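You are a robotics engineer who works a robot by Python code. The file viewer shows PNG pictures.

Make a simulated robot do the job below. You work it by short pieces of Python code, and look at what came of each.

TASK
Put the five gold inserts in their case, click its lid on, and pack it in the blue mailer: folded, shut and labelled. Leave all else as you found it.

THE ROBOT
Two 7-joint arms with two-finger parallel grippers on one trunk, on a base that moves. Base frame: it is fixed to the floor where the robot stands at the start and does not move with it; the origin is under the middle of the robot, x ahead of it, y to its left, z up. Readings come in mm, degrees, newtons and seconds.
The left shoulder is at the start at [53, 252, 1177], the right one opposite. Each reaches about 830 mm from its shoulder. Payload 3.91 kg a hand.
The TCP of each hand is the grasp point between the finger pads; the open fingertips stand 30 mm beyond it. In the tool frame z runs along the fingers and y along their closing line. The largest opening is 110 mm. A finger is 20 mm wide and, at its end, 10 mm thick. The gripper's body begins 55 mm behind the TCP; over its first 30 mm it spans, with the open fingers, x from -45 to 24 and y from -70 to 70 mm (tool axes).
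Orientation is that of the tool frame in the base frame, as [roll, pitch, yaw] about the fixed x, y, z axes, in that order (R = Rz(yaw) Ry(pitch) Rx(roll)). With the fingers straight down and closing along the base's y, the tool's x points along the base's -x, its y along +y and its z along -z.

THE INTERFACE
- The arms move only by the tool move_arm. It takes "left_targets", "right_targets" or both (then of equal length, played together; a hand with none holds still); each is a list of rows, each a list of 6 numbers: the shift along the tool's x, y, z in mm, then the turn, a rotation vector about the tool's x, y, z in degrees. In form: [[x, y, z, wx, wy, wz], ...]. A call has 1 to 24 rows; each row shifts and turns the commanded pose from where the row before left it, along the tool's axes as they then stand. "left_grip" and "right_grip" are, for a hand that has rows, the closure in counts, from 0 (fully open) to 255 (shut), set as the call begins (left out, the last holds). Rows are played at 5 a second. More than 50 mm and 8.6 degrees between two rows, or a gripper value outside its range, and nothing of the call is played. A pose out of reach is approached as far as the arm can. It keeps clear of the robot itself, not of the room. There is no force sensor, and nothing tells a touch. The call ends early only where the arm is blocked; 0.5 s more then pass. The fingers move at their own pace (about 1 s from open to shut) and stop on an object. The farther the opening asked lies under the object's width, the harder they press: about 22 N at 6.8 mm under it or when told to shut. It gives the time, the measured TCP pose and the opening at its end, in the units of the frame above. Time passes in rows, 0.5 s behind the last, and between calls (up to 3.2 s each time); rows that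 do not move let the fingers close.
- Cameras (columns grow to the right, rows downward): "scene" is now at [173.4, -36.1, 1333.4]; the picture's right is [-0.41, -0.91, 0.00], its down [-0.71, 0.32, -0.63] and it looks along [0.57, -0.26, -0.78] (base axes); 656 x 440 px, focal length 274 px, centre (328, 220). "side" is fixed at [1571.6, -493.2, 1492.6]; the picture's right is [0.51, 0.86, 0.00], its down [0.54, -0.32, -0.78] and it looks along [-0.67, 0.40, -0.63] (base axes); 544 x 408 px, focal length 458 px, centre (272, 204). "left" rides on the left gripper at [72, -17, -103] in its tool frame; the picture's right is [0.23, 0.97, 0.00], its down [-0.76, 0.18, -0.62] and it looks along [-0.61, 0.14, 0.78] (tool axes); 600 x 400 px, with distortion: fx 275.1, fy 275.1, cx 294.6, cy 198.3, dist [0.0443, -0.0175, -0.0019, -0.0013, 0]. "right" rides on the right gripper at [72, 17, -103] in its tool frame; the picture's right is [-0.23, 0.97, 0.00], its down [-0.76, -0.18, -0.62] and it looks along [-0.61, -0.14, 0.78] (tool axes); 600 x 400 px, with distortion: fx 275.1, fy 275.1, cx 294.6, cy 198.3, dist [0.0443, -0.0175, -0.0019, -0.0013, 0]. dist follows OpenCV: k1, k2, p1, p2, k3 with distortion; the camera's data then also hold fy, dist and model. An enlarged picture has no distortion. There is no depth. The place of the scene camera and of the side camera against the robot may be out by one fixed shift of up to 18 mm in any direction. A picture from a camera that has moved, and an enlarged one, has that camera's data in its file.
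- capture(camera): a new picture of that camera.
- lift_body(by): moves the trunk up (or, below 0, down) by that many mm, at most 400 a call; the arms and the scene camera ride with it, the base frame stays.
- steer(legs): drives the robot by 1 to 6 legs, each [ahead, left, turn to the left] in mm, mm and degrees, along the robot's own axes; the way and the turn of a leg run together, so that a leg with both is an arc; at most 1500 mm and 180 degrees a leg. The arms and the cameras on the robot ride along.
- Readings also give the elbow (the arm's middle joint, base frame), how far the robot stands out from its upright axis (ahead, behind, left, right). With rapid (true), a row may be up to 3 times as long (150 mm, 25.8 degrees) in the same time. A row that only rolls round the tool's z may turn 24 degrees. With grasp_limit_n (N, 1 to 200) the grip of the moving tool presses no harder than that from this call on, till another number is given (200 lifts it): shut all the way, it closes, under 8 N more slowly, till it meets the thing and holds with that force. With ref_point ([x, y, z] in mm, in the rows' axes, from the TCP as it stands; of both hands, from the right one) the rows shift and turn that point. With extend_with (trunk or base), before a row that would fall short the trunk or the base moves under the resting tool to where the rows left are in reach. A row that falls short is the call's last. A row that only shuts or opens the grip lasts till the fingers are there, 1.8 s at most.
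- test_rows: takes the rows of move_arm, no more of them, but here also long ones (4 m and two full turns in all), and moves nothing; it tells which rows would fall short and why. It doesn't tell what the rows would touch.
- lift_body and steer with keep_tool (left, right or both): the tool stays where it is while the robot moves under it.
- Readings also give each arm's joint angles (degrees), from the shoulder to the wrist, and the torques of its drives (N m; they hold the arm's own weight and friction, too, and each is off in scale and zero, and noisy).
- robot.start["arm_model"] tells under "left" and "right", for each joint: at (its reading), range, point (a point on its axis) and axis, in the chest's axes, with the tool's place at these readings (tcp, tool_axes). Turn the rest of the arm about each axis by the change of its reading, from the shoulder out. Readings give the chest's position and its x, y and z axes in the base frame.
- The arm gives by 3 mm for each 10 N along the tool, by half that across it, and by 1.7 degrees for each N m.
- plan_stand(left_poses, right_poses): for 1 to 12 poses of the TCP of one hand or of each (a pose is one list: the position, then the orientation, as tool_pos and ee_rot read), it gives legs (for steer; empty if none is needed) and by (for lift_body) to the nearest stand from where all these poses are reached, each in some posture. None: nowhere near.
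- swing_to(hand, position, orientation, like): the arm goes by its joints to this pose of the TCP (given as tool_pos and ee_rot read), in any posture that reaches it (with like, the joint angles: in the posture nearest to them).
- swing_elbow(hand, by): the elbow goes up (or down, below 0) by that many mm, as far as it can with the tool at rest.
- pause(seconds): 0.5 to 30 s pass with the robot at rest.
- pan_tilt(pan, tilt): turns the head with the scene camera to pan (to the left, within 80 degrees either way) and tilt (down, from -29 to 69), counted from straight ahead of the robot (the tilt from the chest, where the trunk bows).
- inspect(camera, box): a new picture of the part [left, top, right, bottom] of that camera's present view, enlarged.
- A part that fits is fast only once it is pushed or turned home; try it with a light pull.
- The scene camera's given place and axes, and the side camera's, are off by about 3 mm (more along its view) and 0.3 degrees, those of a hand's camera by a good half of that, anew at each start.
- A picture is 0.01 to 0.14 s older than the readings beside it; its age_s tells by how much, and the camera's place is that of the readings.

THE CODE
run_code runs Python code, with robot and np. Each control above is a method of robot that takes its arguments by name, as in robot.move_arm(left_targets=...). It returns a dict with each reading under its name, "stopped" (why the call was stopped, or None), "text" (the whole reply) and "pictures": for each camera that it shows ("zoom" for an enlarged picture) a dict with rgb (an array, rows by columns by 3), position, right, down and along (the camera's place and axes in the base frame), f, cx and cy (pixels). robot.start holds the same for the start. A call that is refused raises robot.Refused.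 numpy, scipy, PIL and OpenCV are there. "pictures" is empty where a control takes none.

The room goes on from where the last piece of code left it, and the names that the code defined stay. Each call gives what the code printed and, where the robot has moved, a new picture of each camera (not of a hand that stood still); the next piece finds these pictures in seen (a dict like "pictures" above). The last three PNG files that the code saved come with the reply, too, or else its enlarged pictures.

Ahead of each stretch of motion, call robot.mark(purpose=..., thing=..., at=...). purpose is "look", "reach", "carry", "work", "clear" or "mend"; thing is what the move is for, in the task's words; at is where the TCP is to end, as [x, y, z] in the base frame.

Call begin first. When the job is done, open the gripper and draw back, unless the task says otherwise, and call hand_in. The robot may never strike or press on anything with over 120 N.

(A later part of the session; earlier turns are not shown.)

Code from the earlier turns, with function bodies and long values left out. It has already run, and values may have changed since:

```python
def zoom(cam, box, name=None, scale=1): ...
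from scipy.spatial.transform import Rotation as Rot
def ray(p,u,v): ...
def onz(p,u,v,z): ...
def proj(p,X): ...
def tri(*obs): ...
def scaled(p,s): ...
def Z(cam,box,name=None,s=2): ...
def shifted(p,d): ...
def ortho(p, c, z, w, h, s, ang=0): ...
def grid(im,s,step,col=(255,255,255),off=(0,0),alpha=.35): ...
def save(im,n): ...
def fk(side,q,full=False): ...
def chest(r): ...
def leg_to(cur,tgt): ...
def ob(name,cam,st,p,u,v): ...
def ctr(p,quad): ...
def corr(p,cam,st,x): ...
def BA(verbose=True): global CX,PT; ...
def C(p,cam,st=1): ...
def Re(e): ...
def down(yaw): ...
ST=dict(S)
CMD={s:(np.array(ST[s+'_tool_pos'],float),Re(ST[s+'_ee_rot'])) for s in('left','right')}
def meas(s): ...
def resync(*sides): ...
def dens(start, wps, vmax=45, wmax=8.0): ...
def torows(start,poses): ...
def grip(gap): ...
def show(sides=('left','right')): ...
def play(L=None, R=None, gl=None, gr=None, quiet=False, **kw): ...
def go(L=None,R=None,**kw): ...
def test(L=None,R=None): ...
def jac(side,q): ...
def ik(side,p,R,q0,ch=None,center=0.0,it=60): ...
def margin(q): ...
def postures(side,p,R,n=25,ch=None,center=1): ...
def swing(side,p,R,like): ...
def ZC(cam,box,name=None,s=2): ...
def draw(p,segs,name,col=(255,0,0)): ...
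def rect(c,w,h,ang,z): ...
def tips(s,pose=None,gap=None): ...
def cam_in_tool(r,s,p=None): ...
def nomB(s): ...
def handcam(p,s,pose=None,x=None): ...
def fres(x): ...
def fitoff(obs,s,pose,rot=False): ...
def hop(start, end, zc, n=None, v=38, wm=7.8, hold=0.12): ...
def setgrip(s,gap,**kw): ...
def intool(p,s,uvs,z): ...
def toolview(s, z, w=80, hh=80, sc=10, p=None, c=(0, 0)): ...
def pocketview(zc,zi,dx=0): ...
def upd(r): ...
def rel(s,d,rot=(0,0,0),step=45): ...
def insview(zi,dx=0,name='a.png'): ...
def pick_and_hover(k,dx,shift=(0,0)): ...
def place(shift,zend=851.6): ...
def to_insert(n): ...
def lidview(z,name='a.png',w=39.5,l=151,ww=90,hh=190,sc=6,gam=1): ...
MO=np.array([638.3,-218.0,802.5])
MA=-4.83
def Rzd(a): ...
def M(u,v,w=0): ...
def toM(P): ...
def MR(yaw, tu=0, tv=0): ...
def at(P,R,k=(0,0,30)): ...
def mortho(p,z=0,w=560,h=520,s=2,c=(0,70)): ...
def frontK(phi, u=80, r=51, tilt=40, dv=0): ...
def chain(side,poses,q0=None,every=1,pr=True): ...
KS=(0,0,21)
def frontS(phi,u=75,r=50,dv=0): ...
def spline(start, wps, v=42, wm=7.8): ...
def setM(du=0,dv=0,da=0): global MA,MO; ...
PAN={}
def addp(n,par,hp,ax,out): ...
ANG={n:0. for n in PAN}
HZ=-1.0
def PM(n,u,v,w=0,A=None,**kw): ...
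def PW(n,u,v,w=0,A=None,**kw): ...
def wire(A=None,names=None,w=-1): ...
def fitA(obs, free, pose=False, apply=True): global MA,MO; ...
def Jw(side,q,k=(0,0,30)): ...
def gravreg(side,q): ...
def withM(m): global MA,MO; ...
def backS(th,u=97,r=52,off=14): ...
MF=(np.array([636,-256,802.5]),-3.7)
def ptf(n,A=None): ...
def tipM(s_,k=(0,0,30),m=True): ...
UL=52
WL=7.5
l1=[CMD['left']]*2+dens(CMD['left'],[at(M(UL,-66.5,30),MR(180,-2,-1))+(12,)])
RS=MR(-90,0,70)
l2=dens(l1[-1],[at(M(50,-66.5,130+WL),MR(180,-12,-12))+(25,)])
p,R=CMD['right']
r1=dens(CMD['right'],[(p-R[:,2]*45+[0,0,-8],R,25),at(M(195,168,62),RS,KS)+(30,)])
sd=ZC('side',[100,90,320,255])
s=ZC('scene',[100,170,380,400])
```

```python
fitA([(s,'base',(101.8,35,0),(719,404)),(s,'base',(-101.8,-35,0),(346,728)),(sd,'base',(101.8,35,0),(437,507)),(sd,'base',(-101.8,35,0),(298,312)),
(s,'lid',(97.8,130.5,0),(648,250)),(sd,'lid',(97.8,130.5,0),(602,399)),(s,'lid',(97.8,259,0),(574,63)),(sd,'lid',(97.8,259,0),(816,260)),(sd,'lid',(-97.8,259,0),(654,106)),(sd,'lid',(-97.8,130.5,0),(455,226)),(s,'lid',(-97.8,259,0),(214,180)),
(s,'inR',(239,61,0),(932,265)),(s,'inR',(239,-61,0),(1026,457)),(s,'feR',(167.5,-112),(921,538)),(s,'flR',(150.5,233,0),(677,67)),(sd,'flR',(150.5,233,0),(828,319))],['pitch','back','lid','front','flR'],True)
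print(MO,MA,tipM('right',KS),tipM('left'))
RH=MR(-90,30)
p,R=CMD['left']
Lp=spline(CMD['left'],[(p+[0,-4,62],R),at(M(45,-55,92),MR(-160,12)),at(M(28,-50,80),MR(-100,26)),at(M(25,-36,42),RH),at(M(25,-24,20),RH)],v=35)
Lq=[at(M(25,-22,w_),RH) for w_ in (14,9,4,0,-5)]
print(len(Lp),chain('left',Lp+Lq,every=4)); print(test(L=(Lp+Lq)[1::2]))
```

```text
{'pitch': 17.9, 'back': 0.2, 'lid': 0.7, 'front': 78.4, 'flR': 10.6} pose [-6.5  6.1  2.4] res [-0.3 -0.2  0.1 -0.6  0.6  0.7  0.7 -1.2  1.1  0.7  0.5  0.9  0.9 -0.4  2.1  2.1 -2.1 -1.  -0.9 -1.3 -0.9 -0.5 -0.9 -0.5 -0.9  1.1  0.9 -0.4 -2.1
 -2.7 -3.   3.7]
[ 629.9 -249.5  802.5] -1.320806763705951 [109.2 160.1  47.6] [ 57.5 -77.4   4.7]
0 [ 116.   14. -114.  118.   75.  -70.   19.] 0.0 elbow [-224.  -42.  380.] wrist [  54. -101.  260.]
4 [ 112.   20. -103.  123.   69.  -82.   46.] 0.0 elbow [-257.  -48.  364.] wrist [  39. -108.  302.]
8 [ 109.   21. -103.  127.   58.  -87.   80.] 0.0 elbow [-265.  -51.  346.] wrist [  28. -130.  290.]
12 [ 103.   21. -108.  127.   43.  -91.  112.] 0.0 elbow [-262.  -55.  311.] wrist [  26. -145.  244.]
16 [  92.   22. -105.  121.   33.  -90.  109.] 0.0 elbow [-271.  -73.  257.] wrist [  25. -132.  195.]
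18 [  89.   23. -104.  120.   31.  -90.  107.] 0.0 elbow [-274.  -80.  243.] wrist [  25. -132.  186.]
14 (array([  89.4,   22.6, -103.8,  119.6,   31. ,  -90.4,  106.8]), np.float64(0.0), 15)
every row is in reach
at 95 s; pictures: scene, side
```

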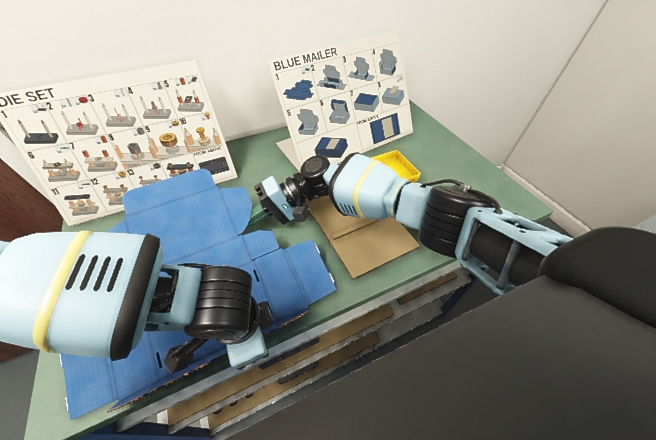

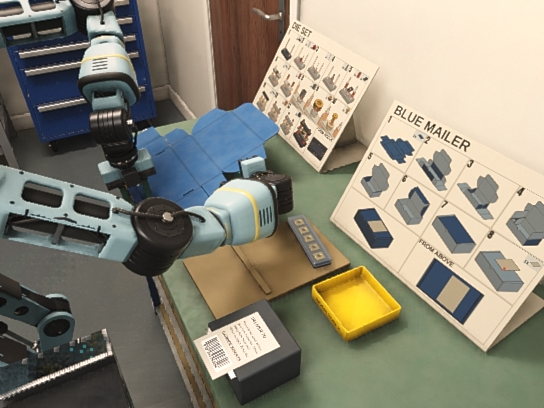

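```python
Lp=spline(CMD['left'],[(p+[0,-4,62],R),at(M(45,-55,92),MR(-160,12)),at(M(28,-45,82),MR(-100,26)),at(M(25,-28,48),RH),at(M(25,-16,27),RH)],v=35)
Lq=[at(M(25,-15,w_),RH) for w_ in (20,14,8,2,-6)]
robot.mark(purpose='reach',thing='blue mailer',at=list(Lq[-1][0]))
play(L=Lp[:3],quiet=True)
play(L=Lp[3:]+Lq,gl=110)
print(ST['left_joint torques'],ST['left_elbow'])
ANG.update(pitch=0,back=33,lid=8,front=72,flR=15)
sd=ZC('side',[100,90,320,255]); s=ZC('scene',[100,170,380,400]); draw(sd,wire(),'a.png'); draw(s,wire(),'b.png')
```

```text
!! stopped in row 16 (left hand): the arm was blocked; the commanded pose is now the measured one ['stopped in row 16 (left hand): the arm was blocked; the commanded pose is now the measured one']
left pos [ 655.8 -276.1  853.2] rot [-177.9   33.2  -91.2] gap 109.9 | err [ 1.6  4.  30.7] [ 3.2 -1.9 -1. ] q [ 109.   18. -119.  122.   38.  -80.  122.]
Traceback (most recent call last):
  File "code71", line 6, in <module>
    play(L=Lp[3:]+Lq,gl=110)
    ~~~~^^^^^^^^^^^^^^^^^^^^
  File "code18", line 49, in play
    if upd(r): show(P.keys()); raise RuntimeError('stopped: '+str(r['stopped']))
                               ^^^^^^^^^^^^^^^^^^^^^^^^^^^^^^^^^^^^^^^^^^^^^^^^^
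RuntimeError: stopped: stopped in row 16 (left hand): the arm was blocked; the commanded pose is now the measured one
at 101 s; pictures: scene, left, side
```

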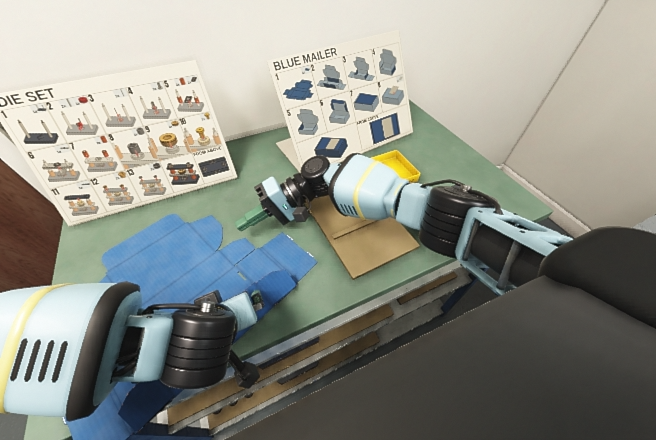

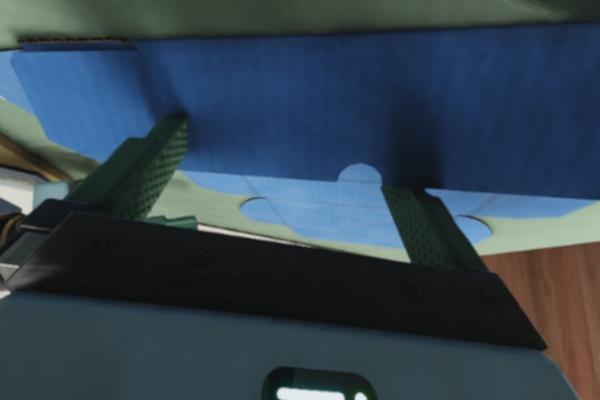

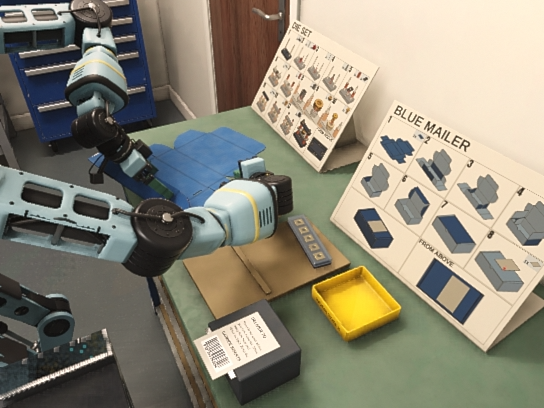

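```python
resync('left'); print(ST['left_joint torques'])
sd=ZC('side',[70,100,290,265],'a.png'); s=ZC('scene',[40,200,360,440],'b.png'); h=Z('left',[0,0,600,260],'c.png')
```

```text
[14.38, 0.72, 4.81, 1.03, 0.35, -0.43, 0.09]
at 101 s; pictures: a.png, b.png, c.png
```

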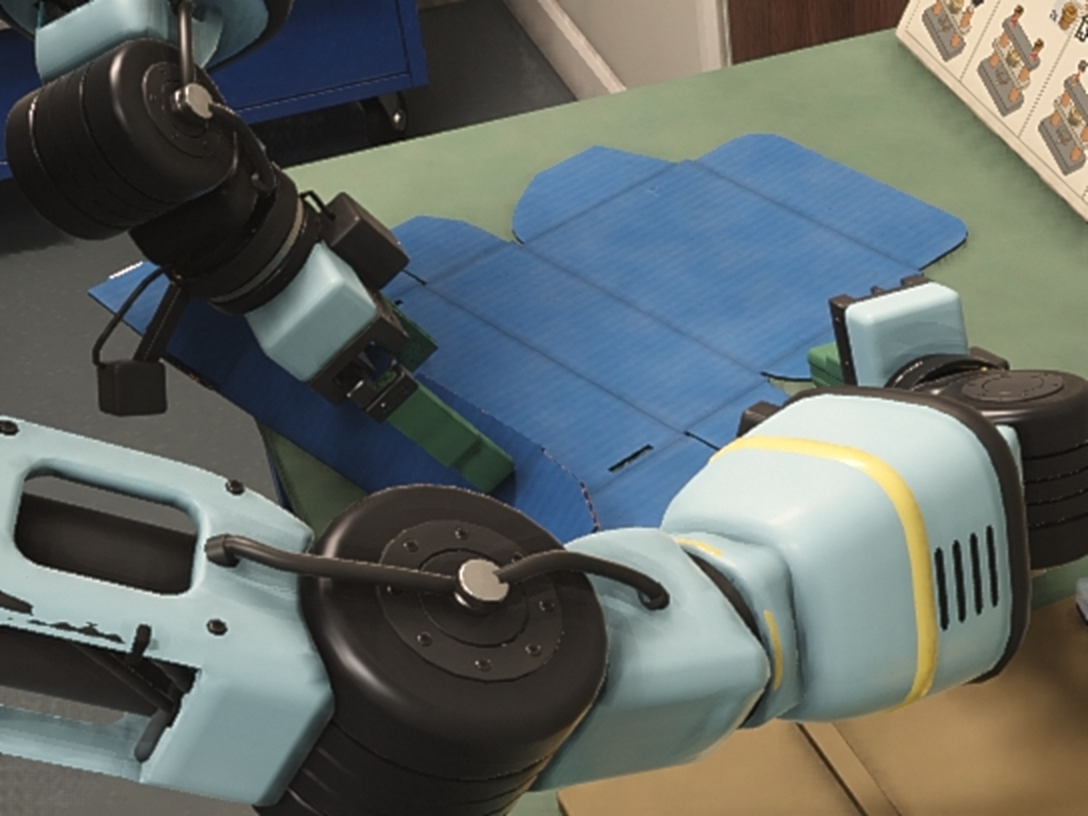

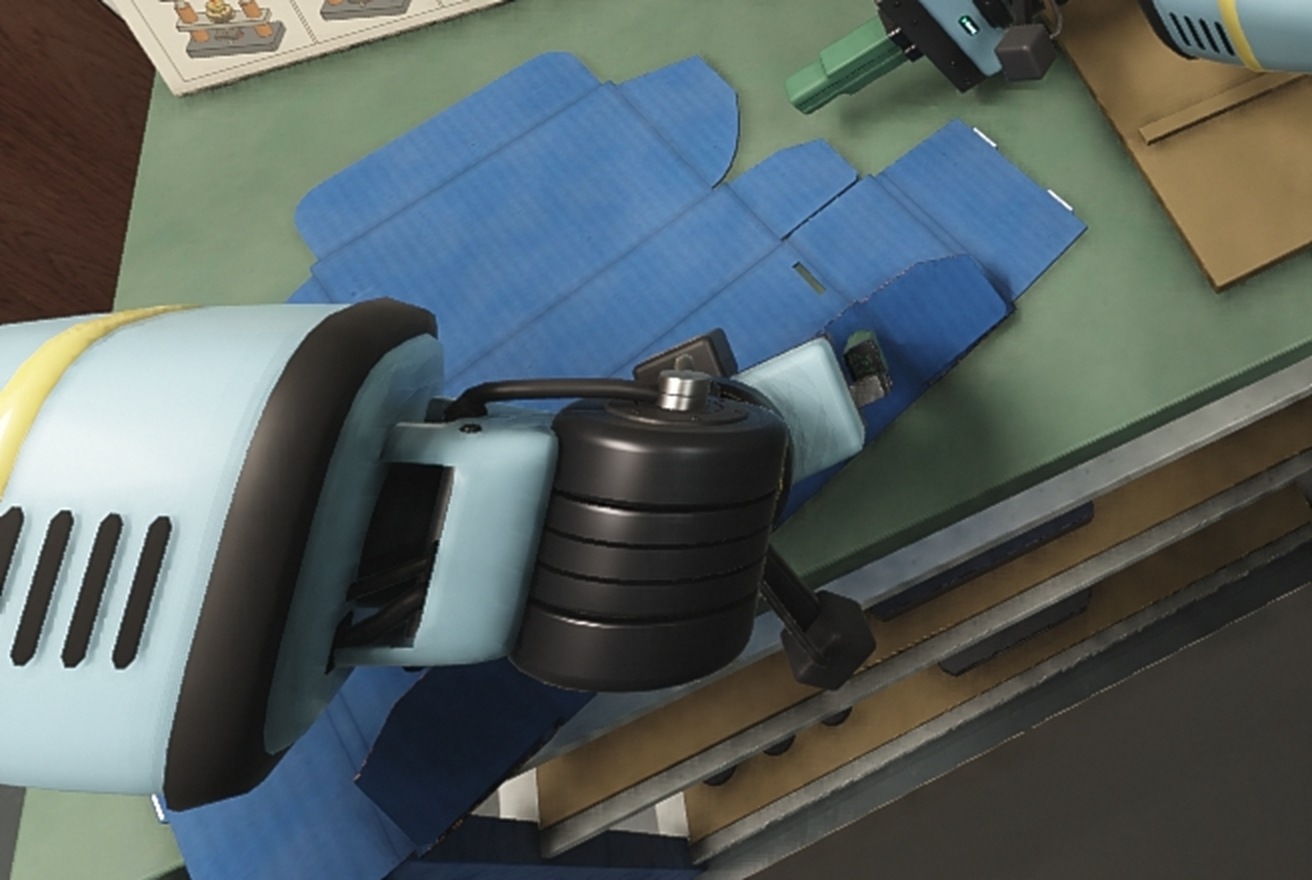

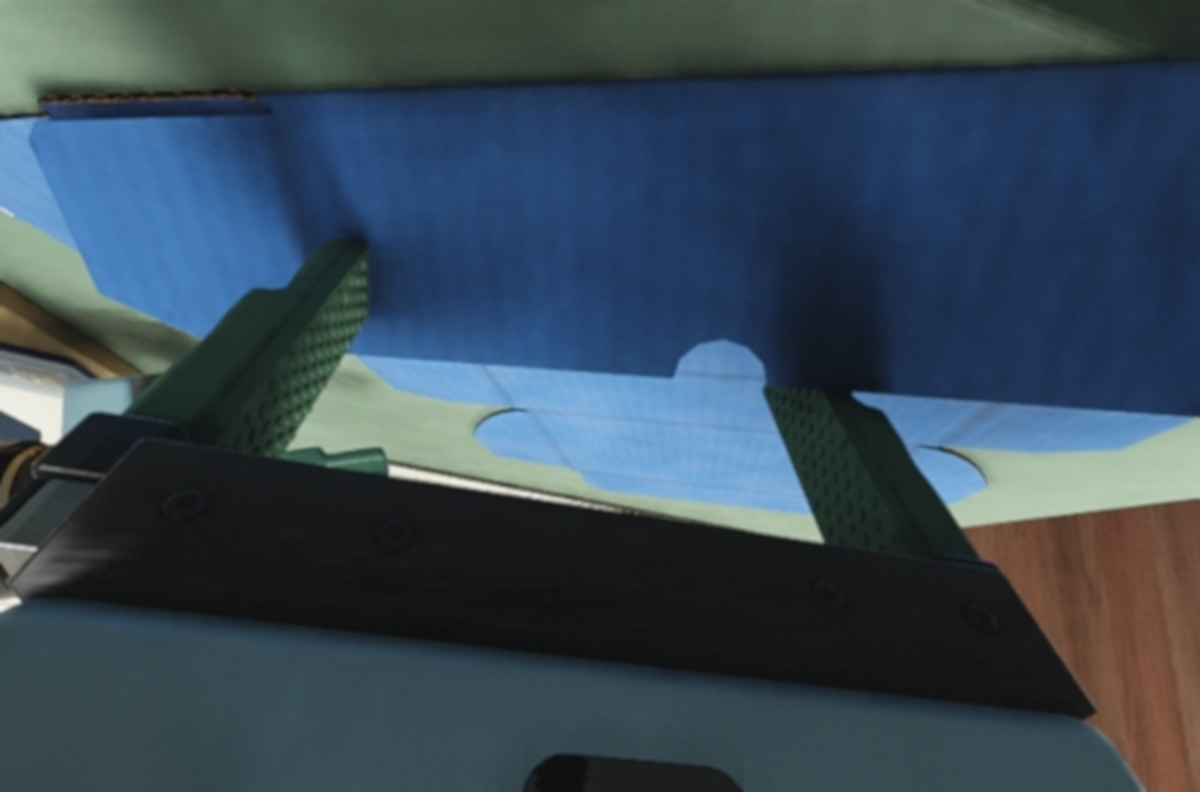

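```python
ANG.update(pitch=0,back=0,lid=0,front=137,flR=0,feL=0,feR=0)
fitA([(s,'base',(101.8,35,0),(809,278)),(sd,'base',(101.8,35,0),(631,458)),(s,'lid',(97.8,130.5,0),(712,186)),(sd,'lid',(97.8,130.5,0),(762,374)),(s,'lid',(97.8,259,0),(612,82)),(sd,'lid',(-97.8,130.5,0),(522,243)),(s,'lid',(-97.8,259,0),(311,268)),
(s,'inR',(239,61,0),(957,119)),(s,'inR',(239,-61,0),(1087,229)),(s,'feR',(167.5,-112),(970,255)),(s,'feL',(-167.5,-112),(356,779))],['front','feR'],True)
print(MO,MA,tipM('left',(0,60,30)),tipM('left',(0,-60,30)))
p,R=CMD['left']
robot.mark(purpose='mend',thing='blue mailer',at=list(p+[0,-20,75]))
go(L=[(p+[3,-10,22],R,12),(p+[4,-20,50],R,15),(p+[4,-22,75],R)])
ANG.update(front=72,feR=0)
sd=ZC('side',[70,100,290,265],'a.png'); s=ZC('scene',[40,200,360,440]); draw(s,wire(),'b.png')
```

```text
{'front': 133.7, 'feR': -7.7} pose [-11.2  -5.9  19.5] res [ 0.3  0.5  0.   0.8  1.4  1.9 -0.2 -0.  -1.1 -1.5 -0.   0.8 -1.1 -0.4  0.1 -0.7  0.7 -0.8  0.2 -0.2 -1.4 -0.3]
[ 618.6 -255.1  802.5] 18.19067574076808 [-20.9   4.6  23.8] [ 91.5 -37.5  27.5]
left pos [ 658.3 -297.3  925.5] rot [-178.7   32.8  -91.4] gap 109.6 | err [-1.5  0.8 -2.7] [-0.4  0.7  0.2] q [ 117.   18. -113.  130.   49.  -87.  122.]
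at 103 s; pictures: scene, left, side, a.png, b.png
```

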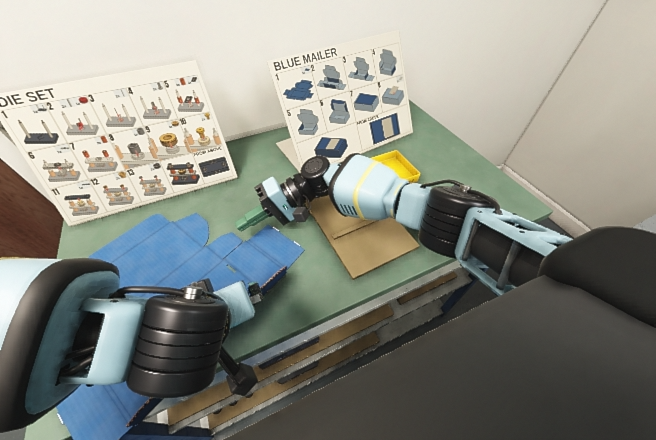

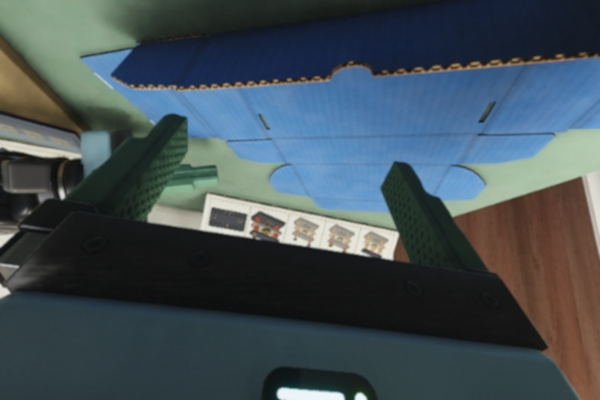

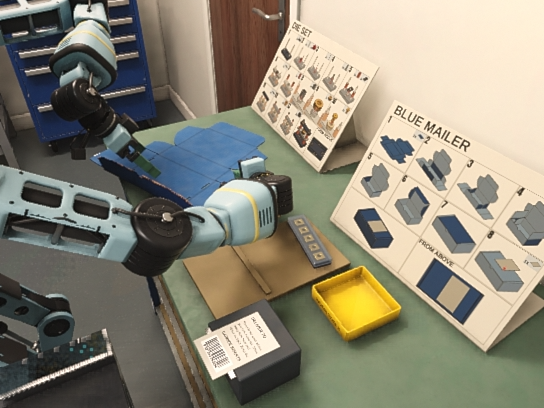

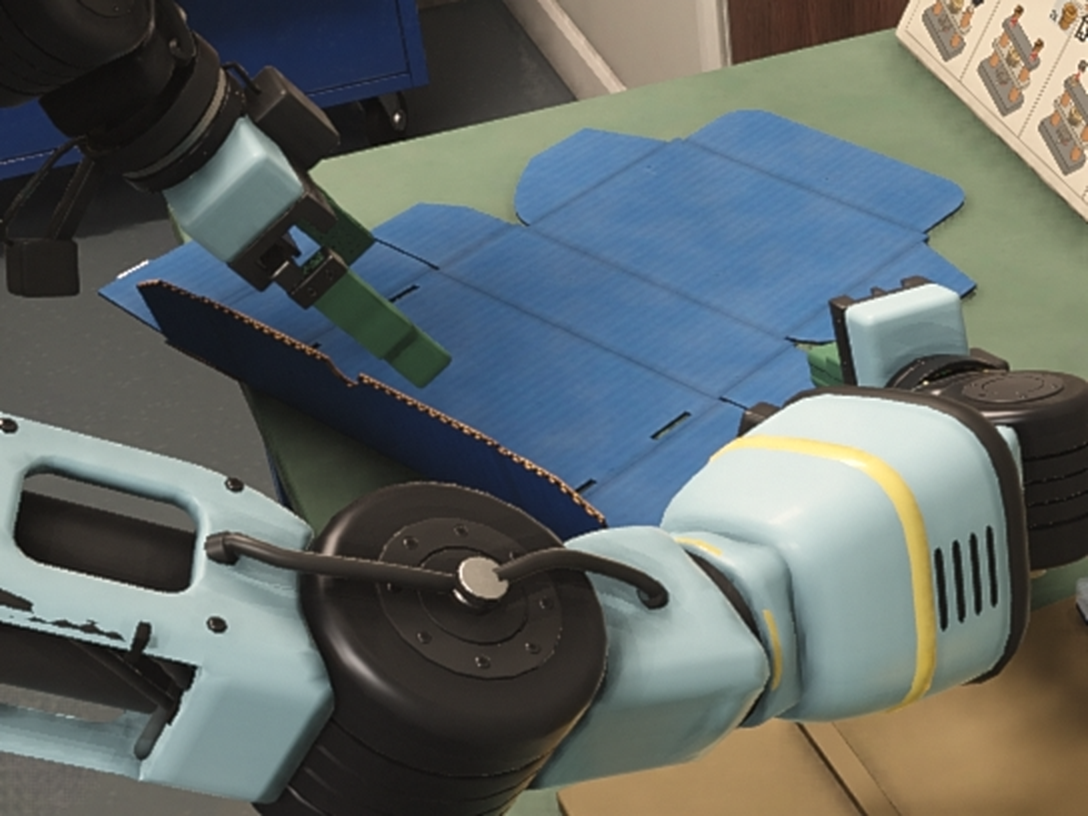

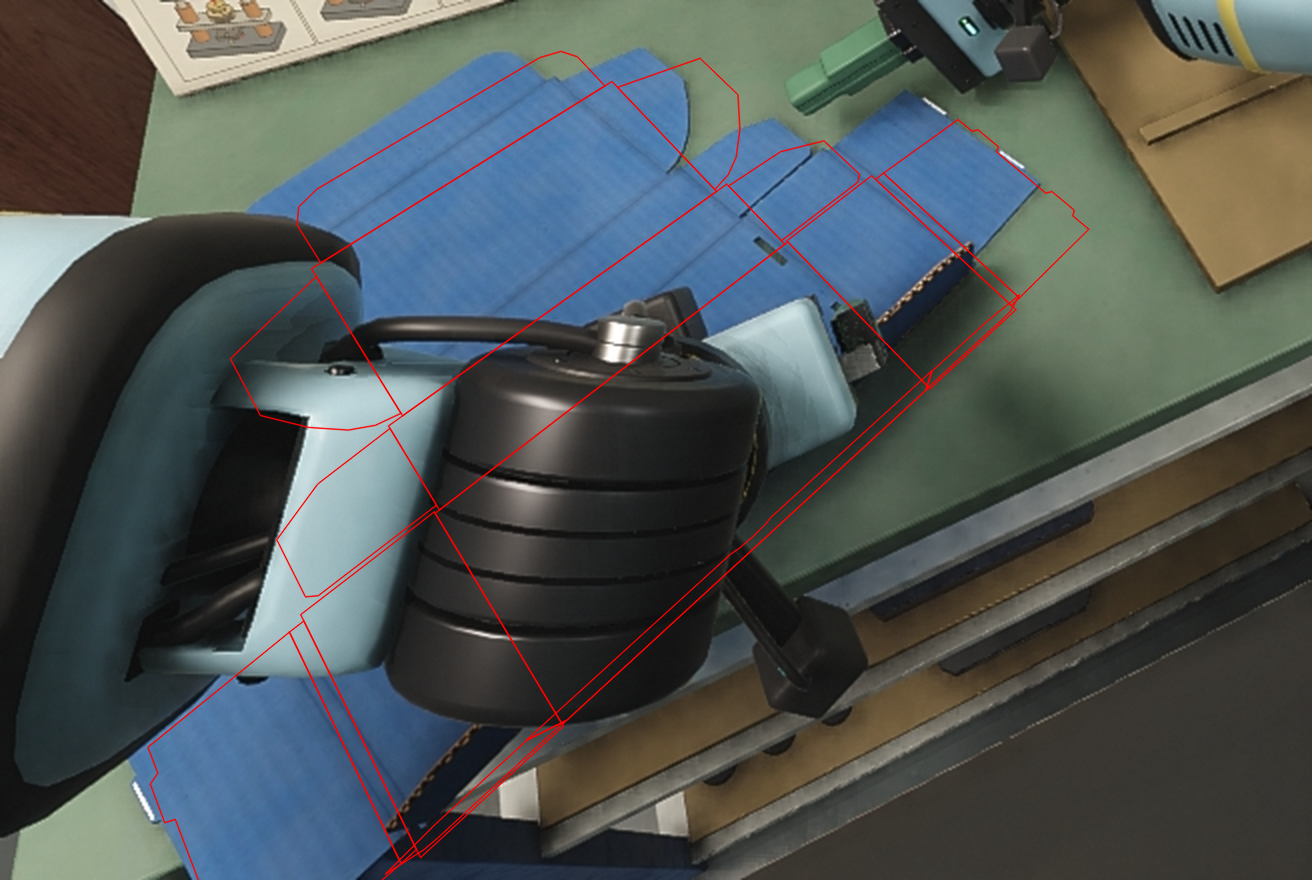

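```python
ANG.update(front=85,feL=0,feR=0)
fitA([(s,'base',(101.8,35,0),(771,251)),(sd,'base',(101.8,35,0),(671,425)),(sd,'base',(-101.8,35,0),(402,294)),(s,'lid',(97.8,130.5,0),(668,173)),(sd,'lid',(97.8,130.5,0),(787,338)),(s,'lid',(97.8,259,0),(559,78)),(sd,'lid',(-97.8,130.5,0),(527,226)),
(s,'inR',(239,61,0),(905,91)),(s,'inR',(239,-61,0),(1040,184)),(s,'feR',(167.5,-112),(971,246)),(s,'feL',(-167.5,-112),(390,829)),(sd,'front',(10.5,-129.5),(361,375)),(sd,'front',(-10.5,-129.5),(330,358)),(sd,'feL',(-167.5,-112),(139,285))],['front','feR','feL'],True)
print(MO,MA,tipM('left',(0,60,30)),tipM('left',(0,-60,30)))
```

```text
{'front': 78.0, 'feR': -2.0, 'feL': -2.3} pose [-1.8 24.3  4.8] res [-0.2 -0.1  0.6  0.7 -1.2  1.6  0.7 -0.2  0.1  0.5 -2.3 -1.8  1.2  0.   0.8 -1.3  0.5 -0.4  1.6 -1.7 -2.1  1.4 -0.9 -1.1 -0.  -0.  -1.3 -0.9]
[ 609.3 -232.6  802.5] 22.997139070894967 [-27.2 -38.8  96.6] [ 81.5 -89.7  98.9]
at 103 s; pictures: none, as the robot has not moved
```

```python
def wallgrip(u,r,ang,yaw=180):
    # fingertips on the front wall's mid-plane, r from the crease; the wall at absolute angle ang
    a=np.radians(ang); return at(M(u,-66.5-r*np.cos(a),-1+r*np.sin(a)),MR(yaw,90-ang))
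Mb=(MO.copy(),MA)
Lp=spline(CMD['left'],[at(M(40,-75,112),MR(-140,22)),wallgrip(50,105,78),wallgrip(50,72,78)],v=30)
withM(MF); RS=MR(-90,0,70); Rp=dens(CMD['right'],[at(M(140,170,58),RS,KS)+(25,),at(M(200,168,66),RS,KS)+(25,)]); withM(Mb)
robot.mark(purpose='mend',thing='blue mailer',at=list(wallgrip(50,12,78)[0]))
play(L=Lp,R=Rp,gl=24)
h=handcam(Z('left',[120,20,480,260]),'left',CMD['left']); draw(h,wire(names=['front','base']),'a.png')
```

```text
left pos [ 689.5 -291.5  899.7] rot [ 168.3   -0.7 -157.1] gap 24.4 | err [-0.1  2.3 -1.6] [-0.5  0.5 -0.1] q [ 120.   11. -113.  112.   80.  -75.   40.]
right pos [ 867.7 -102.5  876.8] rot [110.   -0.1 -93.7] gap 0.0 | err [1.6 0.  1.1] [-0.1  0.  -0. ] q [ 80.  30. -68.  52. 138. -68.  -6.]
at 105 s; pictures: scene, right, left, side, a.png
```

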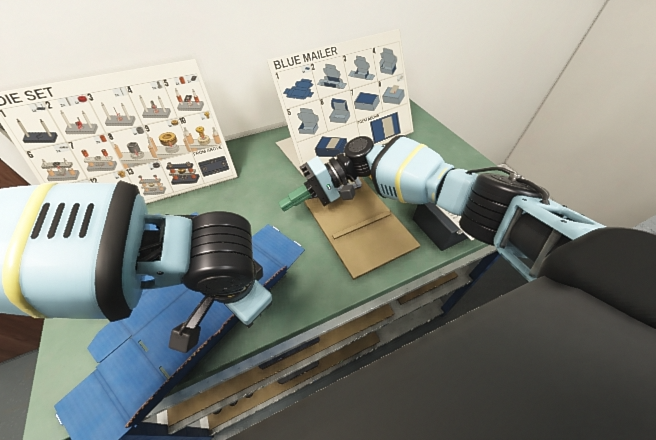

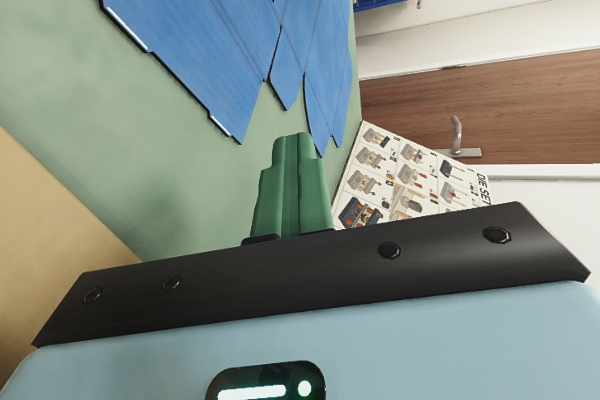

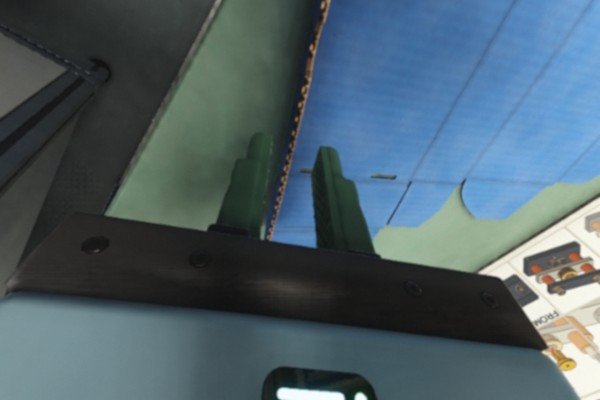

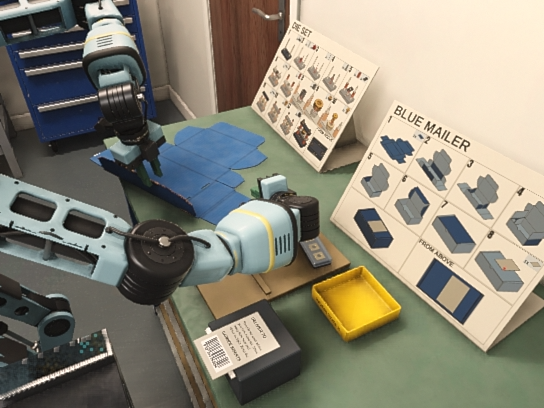

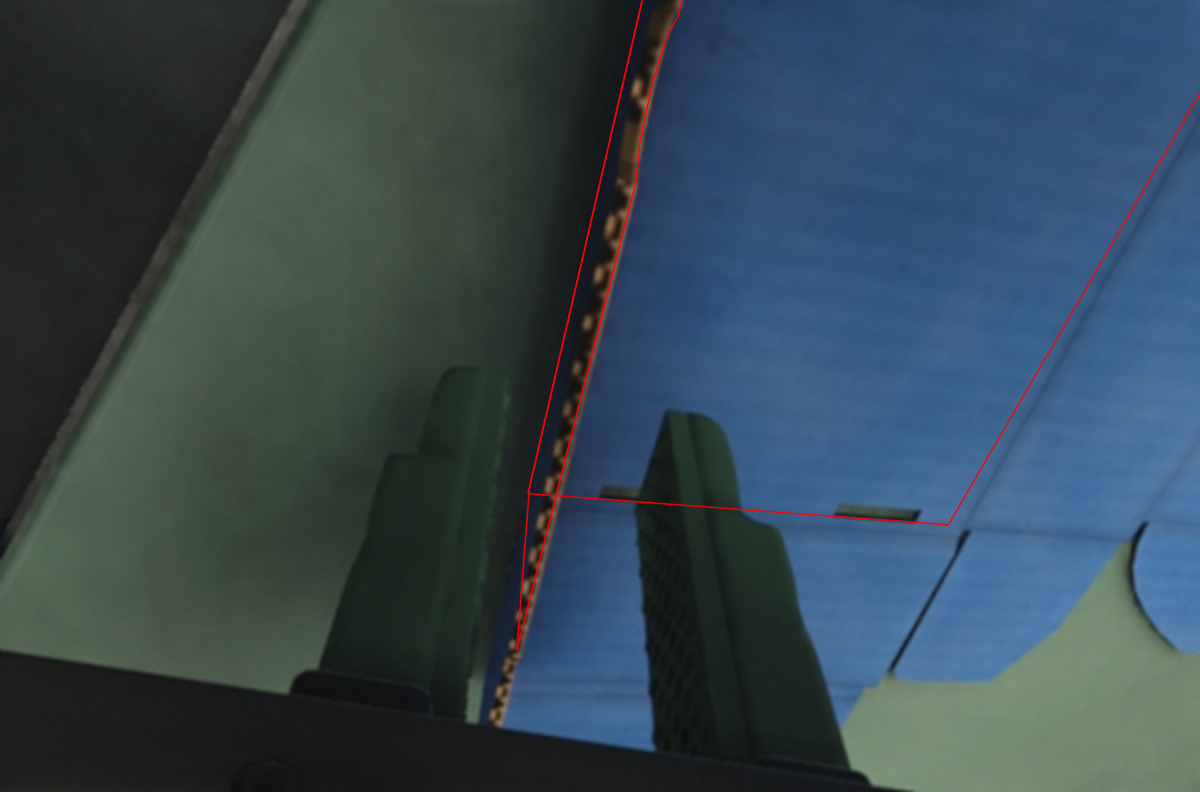

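```python
setM(0,1.5,0)
go(L=[wallgrip(50,25,78)+(25,),wallgrip(50,12,78)],quiet=True)
setgrip('left',0)
withM(MF)
def wg(u,r,ang,lift=0,roll=0,dv=0,yaw=0):
    a=np.radians(ang); R=Rzd(MA)@Rzd(yaw)@Rot.from_euler('y',roll,degrees=True).as_matrix()@Rzd(-MA)@MR(180,90-ang)
    return at(M(u,-66.5+dv,-1+lift)-R[:,2]*r,R)
robot.mark(purpose='work',thing='mailer back wall',at=list(wg(50,12,95,132,-12)[0]))
go(L=[wg(50,12,78,4,0,15,6)+(20,5),wg(50,12,84,40,-3,3,0)+(25,5),wg(50,12,95,132,-12)+(25,)])
sd=ZC('side',[100,90,320,255],'a.png',1.5); s=ZC('scene',[160,170,380,320],'b.png',1.5)
```

```text
left pos [ 682.6 -281.6  840.7] rot [ 168.    -0.7 -156.9] gap 2.9 | err [-1.5 -0.7 -1.9] [-0.3  0.6  0.1] q [ 113.   10. -117.  107.   73.  -72.   39.]
left pos [ 673.8 -320.1  971.9] rot [-174.4   11.4  176.4] gap 2.8 | err [ 0.6  1.3 -2.5] [-0.5  0.6 -0. ] q [ 124.   26. -105.  118.  100.  -65.   -1.]
at 109 s; pictures: scene, left, side, a.png, b.png
```

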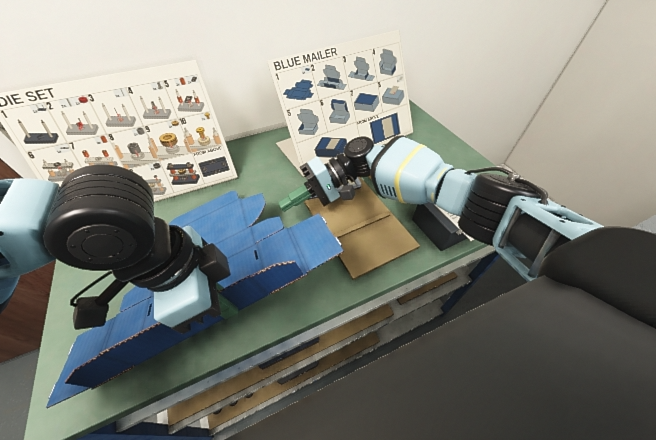

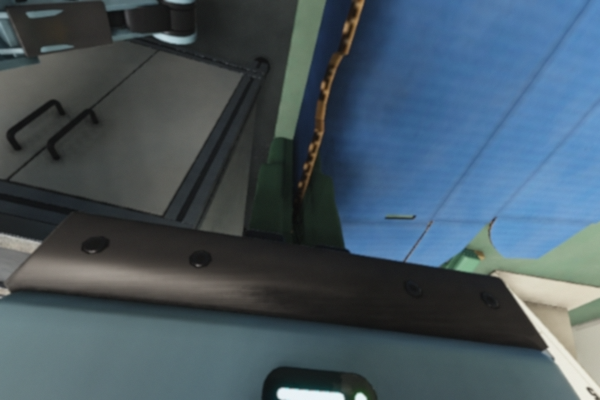

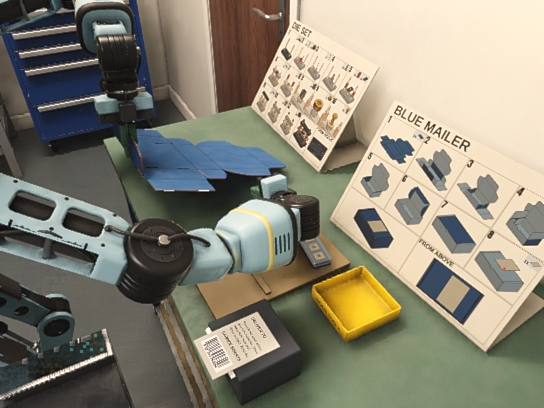

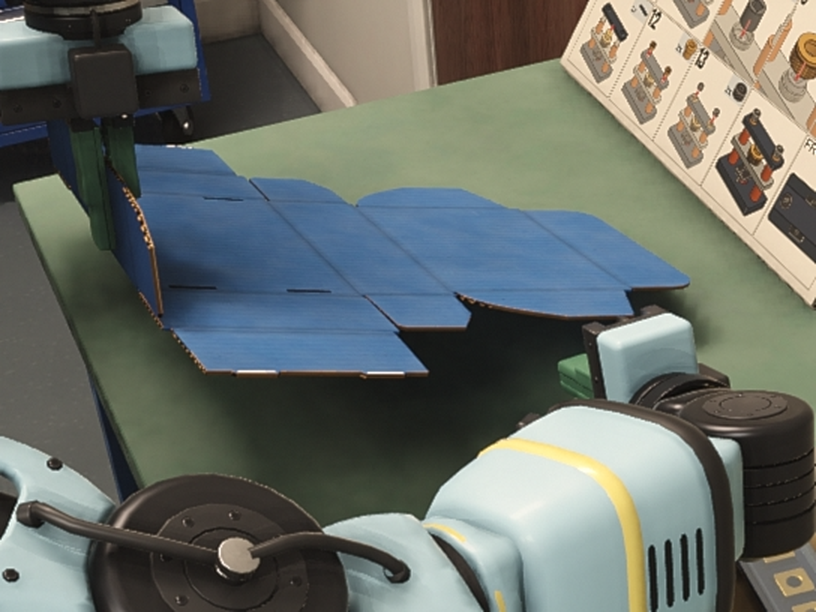

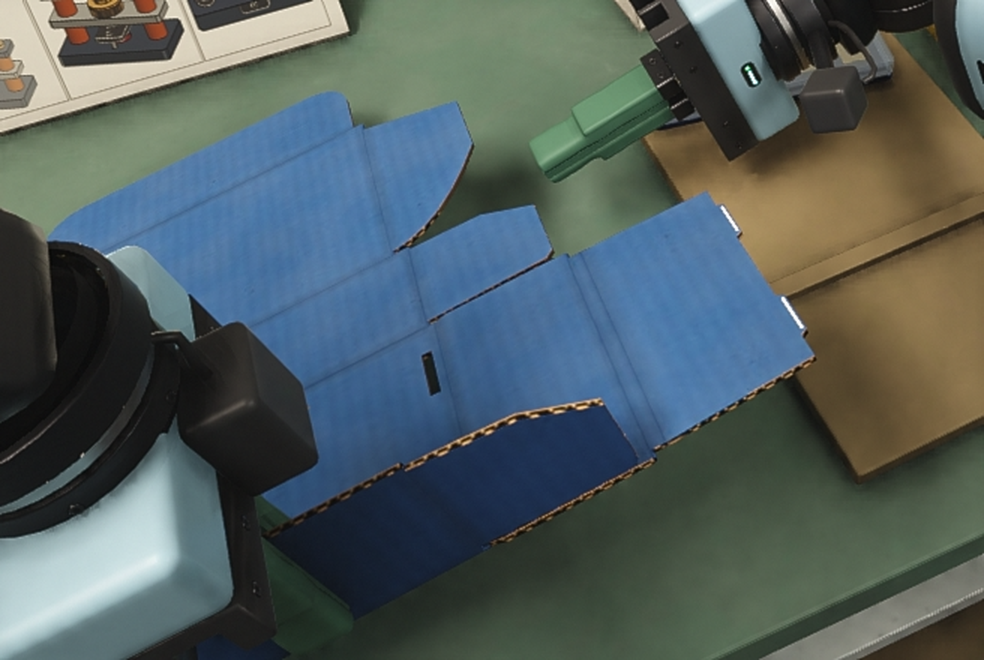

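```python
ANG.update(pitch=-15,roll=-12,lift=125,back=0,lid=0,flR=0,front=80,feL=0,feR=0,tuck=0)
fitA([(s,'base',(101.8,35,0),(431,373)),(sd,'base',(101.8,35,0),(309,290)),(sd,'base',(-101.8,35,0),(224,198)),(sd,'base',(101.8,-35,0),(193,287)),(s,'lid',(97.8,130.5,0),(395,251)),(sd,'lid',(97.8,130.5,0),(457,293)),(s,'lid',(97.8,259,0),(362,125)),(sd,'lid',(97.8,259,0),(632,290)),(sd,'lid',(-97.8,130.5,0),(357,206)),
(s,'inR',(239,61,0),(708,192)),(sd,'inR',(239,61,0),(428,374)),(s,'inR',(239,-61,0),(816,357)),(sd,'inR',(239,-61,0),(206,371)),(s,'feR',(167.5,-112),(602,402)),(s,'flR',(150.5,233,0),(457,101)),(s,'flR',(150.5,186,0),(473,146)),(sd,'flR',(150.5,233,0),(634,316))],['pitch','roll','lift','back','lid','flR','front','outR'],True)
print(MO,MA)
def pframe(n,A=None,**kw):
    R,t=ptf(n,dict(A or ANG,**kw)); return MO+Rzd(MA)@t, Rzd(MA)@R
def relto(F,pose): return F[1].T@(pose[0]-F[0]),F[1].T@pose[1]
def comp(F,g): return F[0]+F[1]@g[0],F[1]@g[1]
GL=relto(pframe('front'),CMD['left']); print('left tip on wall',GL[0]+GL[1]@[0,0,30],GL[1][:,2],GL[1][:,1])
HP=np.array([[x,y,z] for x in(-24,24) for y in(-70,70) for z in(-55,-100)]+[[-45,y,z] for y in(-15,15) for z in(-62,-105)],float)
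def handpts(pose,side,gap=0):
    p,R=pose; sg=1 if side=='right' else -1
    F=[[x,y*(gap/2+d),z] for x in(-10,10) for y in(-1,1) for d,z in((9,30),(16,0),(16,-55))]
    return [(toM(p+HP@R.T),0,'body'),(toM(p+np.array(F)@R.T),0,'fing'),(toM([p+R@[79,19*sg,-112]]),26,'cam'),(toM([p+R@[0,0,-125]]),44,'cyl'),(toM([p+R@[0,0,-190]]),55,'wrist')]
def lows(pose,side,gap=0): return {n:round(float(P[:,2].min()-r)) for P,r,n in handpts(pose,side,gap)}
gam=15
Rg=Rzd(gam)@Rot.from_euler('y',90,degrees=True).as_matrix()@down(-90)
GR=(np.array([102,175,-1.3])-Rg@[0,0,30],Rg); print(Rg[:,2],Rg[:,0])
PATH=[(30,20,0),(45,16,0),(60,8,0),(75,0,0),(90,-4,0),(105,-8,0),(120,-10,0),(135,-12,0)]
q=np.array(ST['right_joint angles'])
for th,fl,_ in [(None,8,0)]+PATH:
    w=comp(pframe('flR',flR=8) if th is None else pframe('flR',pitch=0,roll=0,lift=0,back=th,lid=0,flR=fl),GR)
    q,e,P=ik('right',*w,q,center=.1,it=30); print(th,lows(w,'right'),np.round(q),round(e,1),'elbow',np.round(P[3]),'wrist',np.round(P[5]))
```

```text
{'pitch': -17.8, 'roll': -12.1, 'lift': 121.6, 'back': 1.0, 'lid': 1.5, 'flR': 0.7, 'front': 75.7, 'outR': -0.3} pose [2.8 1.7 0.2] res [-0.  -0.1  0.3  0.4  0.2  0.   0.1 -0.3 -0.4  0.9 -1.9 -0.6  0.4 -0.8  1.   0.3 -0.4  0.  -0.1  0.2  0.6 -0.2  0.   0.2 -0.   0.   0.3 -0.1 -0.1
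  0.6 -0.  -0.7  0.4  0.2]
[ 638.9 -254.5  802.5] -3.542123257184874
left tip on wall [ 48.2 -78.7  -2.5] [-0.  1. -0.] [0. 0. 1.]
[-1.  -0.3 -0. ] [ 0.3 -1.  -0. ]
None {'body': 24, 'fing': 61, 'cam': 128, 'cyl': 69, 'wrist': 75} [ 87.   9. -69.  22. 140. -90.   2.] 13.4 elbow [ 943. -345. 1056.] wrist [969. -61. 939.]
30 {'body': 23, 'fing': 43, 'cam': 71, 'cyl': 75, 'wrist': 91} [ 81.  20. -67.  52. 127. -65. -26.] 0.0 elbow [1048. -386. 1016.] wrist [ 951. -101.  948.]
45 {'body': 45, 'fing': 64, 'cam': 66, 'cyl': 90, 'wrist': 103} [ 76.  27. -63.  67. 124. -57. -35.] 0.0 elbow [1080. -410. 1003.] wrist [ 953. -132.  960.]
60 {'body': 64, 'fing': 80, 'cam': 53, 'cyl': 94, 'wrist': 102} [ 71.  28. -57.  73. 124. -58. -50.] 0.0 elbow [1090. -428.  987.] wrist [ 958. -151.  960.]
75 {'body': 84, 'fing': 92, 'cam': 44, 'cyl': 98, 'wrist': 104} [ 68.  29. -53.  77. 123. -61. -65.] 0.0 elbow [1094. -442.  975.] wrist [ 960. -164.  961.]
90 {'body': 106, 'fing': 98, 'cam': 42, 'cyl': 104, 'wrist': 109} [ 64.  32. -50.  86. 120. -60. -76.] 0.0 elbow [1108. -462.  966.] wrist [ 957. -192.  967.]
105 {'body': 88, 'fing': 92, 'cam': 41, 'cyl': 104, 'wrist': 112} [ 60.  34. -49.  93. 115. -57. -87.] 0.0 elbow [1119. -481.  959.] wrist [ 954. -221.  969.]
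120 {'body': 66, 'fing': 81, 'cam': 38, 'cyl': 97, 'wrist': 106} [ 55.  37. -48. 101. 109. -53. -98.] 0.0 elbow [1131. -507.  950.] wrist [ 951. -257.  964.]
135 {'body': 40, 'fing': 64, 'cam': 33, 'cyl': 83, 'wrist': 93} [  49.   39.  -47.  107.  103.  -48. -110.] 0.0 elbow [1139. -533.  941.] wrist [ 947. -292.  951.]
at 109 s; pictures: none, as the robot has not moved
```

```python
gam=9
Rg=Rzd(gam)@Rot.from_euler('y',90,degrees=True).as_matrix()@down(-90)
GR=(np.array([102,175,-1.3])-Rg@[0,0,30],Rg)
setM(0,-12,0)
Lw=comp(pframe('front'),GL)
W=comp(pframe('flR',flR=10),GR); nrm=pframe('flR',flR=10)[1][:,2]
pre=(W[0]-W[1][:,2]*62-nrm*7,W[1]); mid=(W[0]-W[1][:,2]*25-nrm*4,W[1])
print(chain('right',[pre,mid,W])); print(lows(pre,'right',34),test(R=[pre,mid,W]))
robot.mark(purpose='reach',thing='mailer lid',at=list(W[0]))
go(L=[Lw+(4,)],R=[pre+(12,)],gr=34)
h=handcam(Z('right',[120,0,480,240]),'right',CMD['right']); draw(h,wire(names=['flR','lid','beR']),'a.png')
```

```text
0 [ 85.  19. -63.  34. 133. -87.   7.] 0.0 elbow [408. -79. 238.] wrist [378. 218. 158.]
1 [ 82.  17. -59.  38. 128. -83.  10.] 0.0 elbow [398. -83. 223.] wrist [343. 211. 149.]
2 [ 81.  15. -56.  39. 124. -82.  12.] 0.0 elbow [387. -85. 214.] wrist [318. 208. 144.]
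(array([ 80.6,  14.7, -56.1,  39.4, 124.2, -81.5,  12. ]), np.float64(0.0), 28)
{'body': 45, 'fing': 61, 'cam': 149, 'cyl': 93, 'wrist': 103} every row is in reach
left pos [ 673.1 -330.9  973. ] rot [-174.6   11.6  176.4] gap 2.8 | err [ 0.7  2.5 -1.4] [-0.4  0.4  0. ] q [ 124.   26. -105.  121.   99.  -64.    1.]
right pos [ 852.5 -100.   900.1] rot [109.9 -18.3 -88. ] gap 34.0 | err [ 1.4 -1.4  0.9] [-0.1  0.1  0. ] q [ 87.  20. -70.  34. 140. -86.   6.]
at 110 s; pictures: scene, right, left, side, a.png
```

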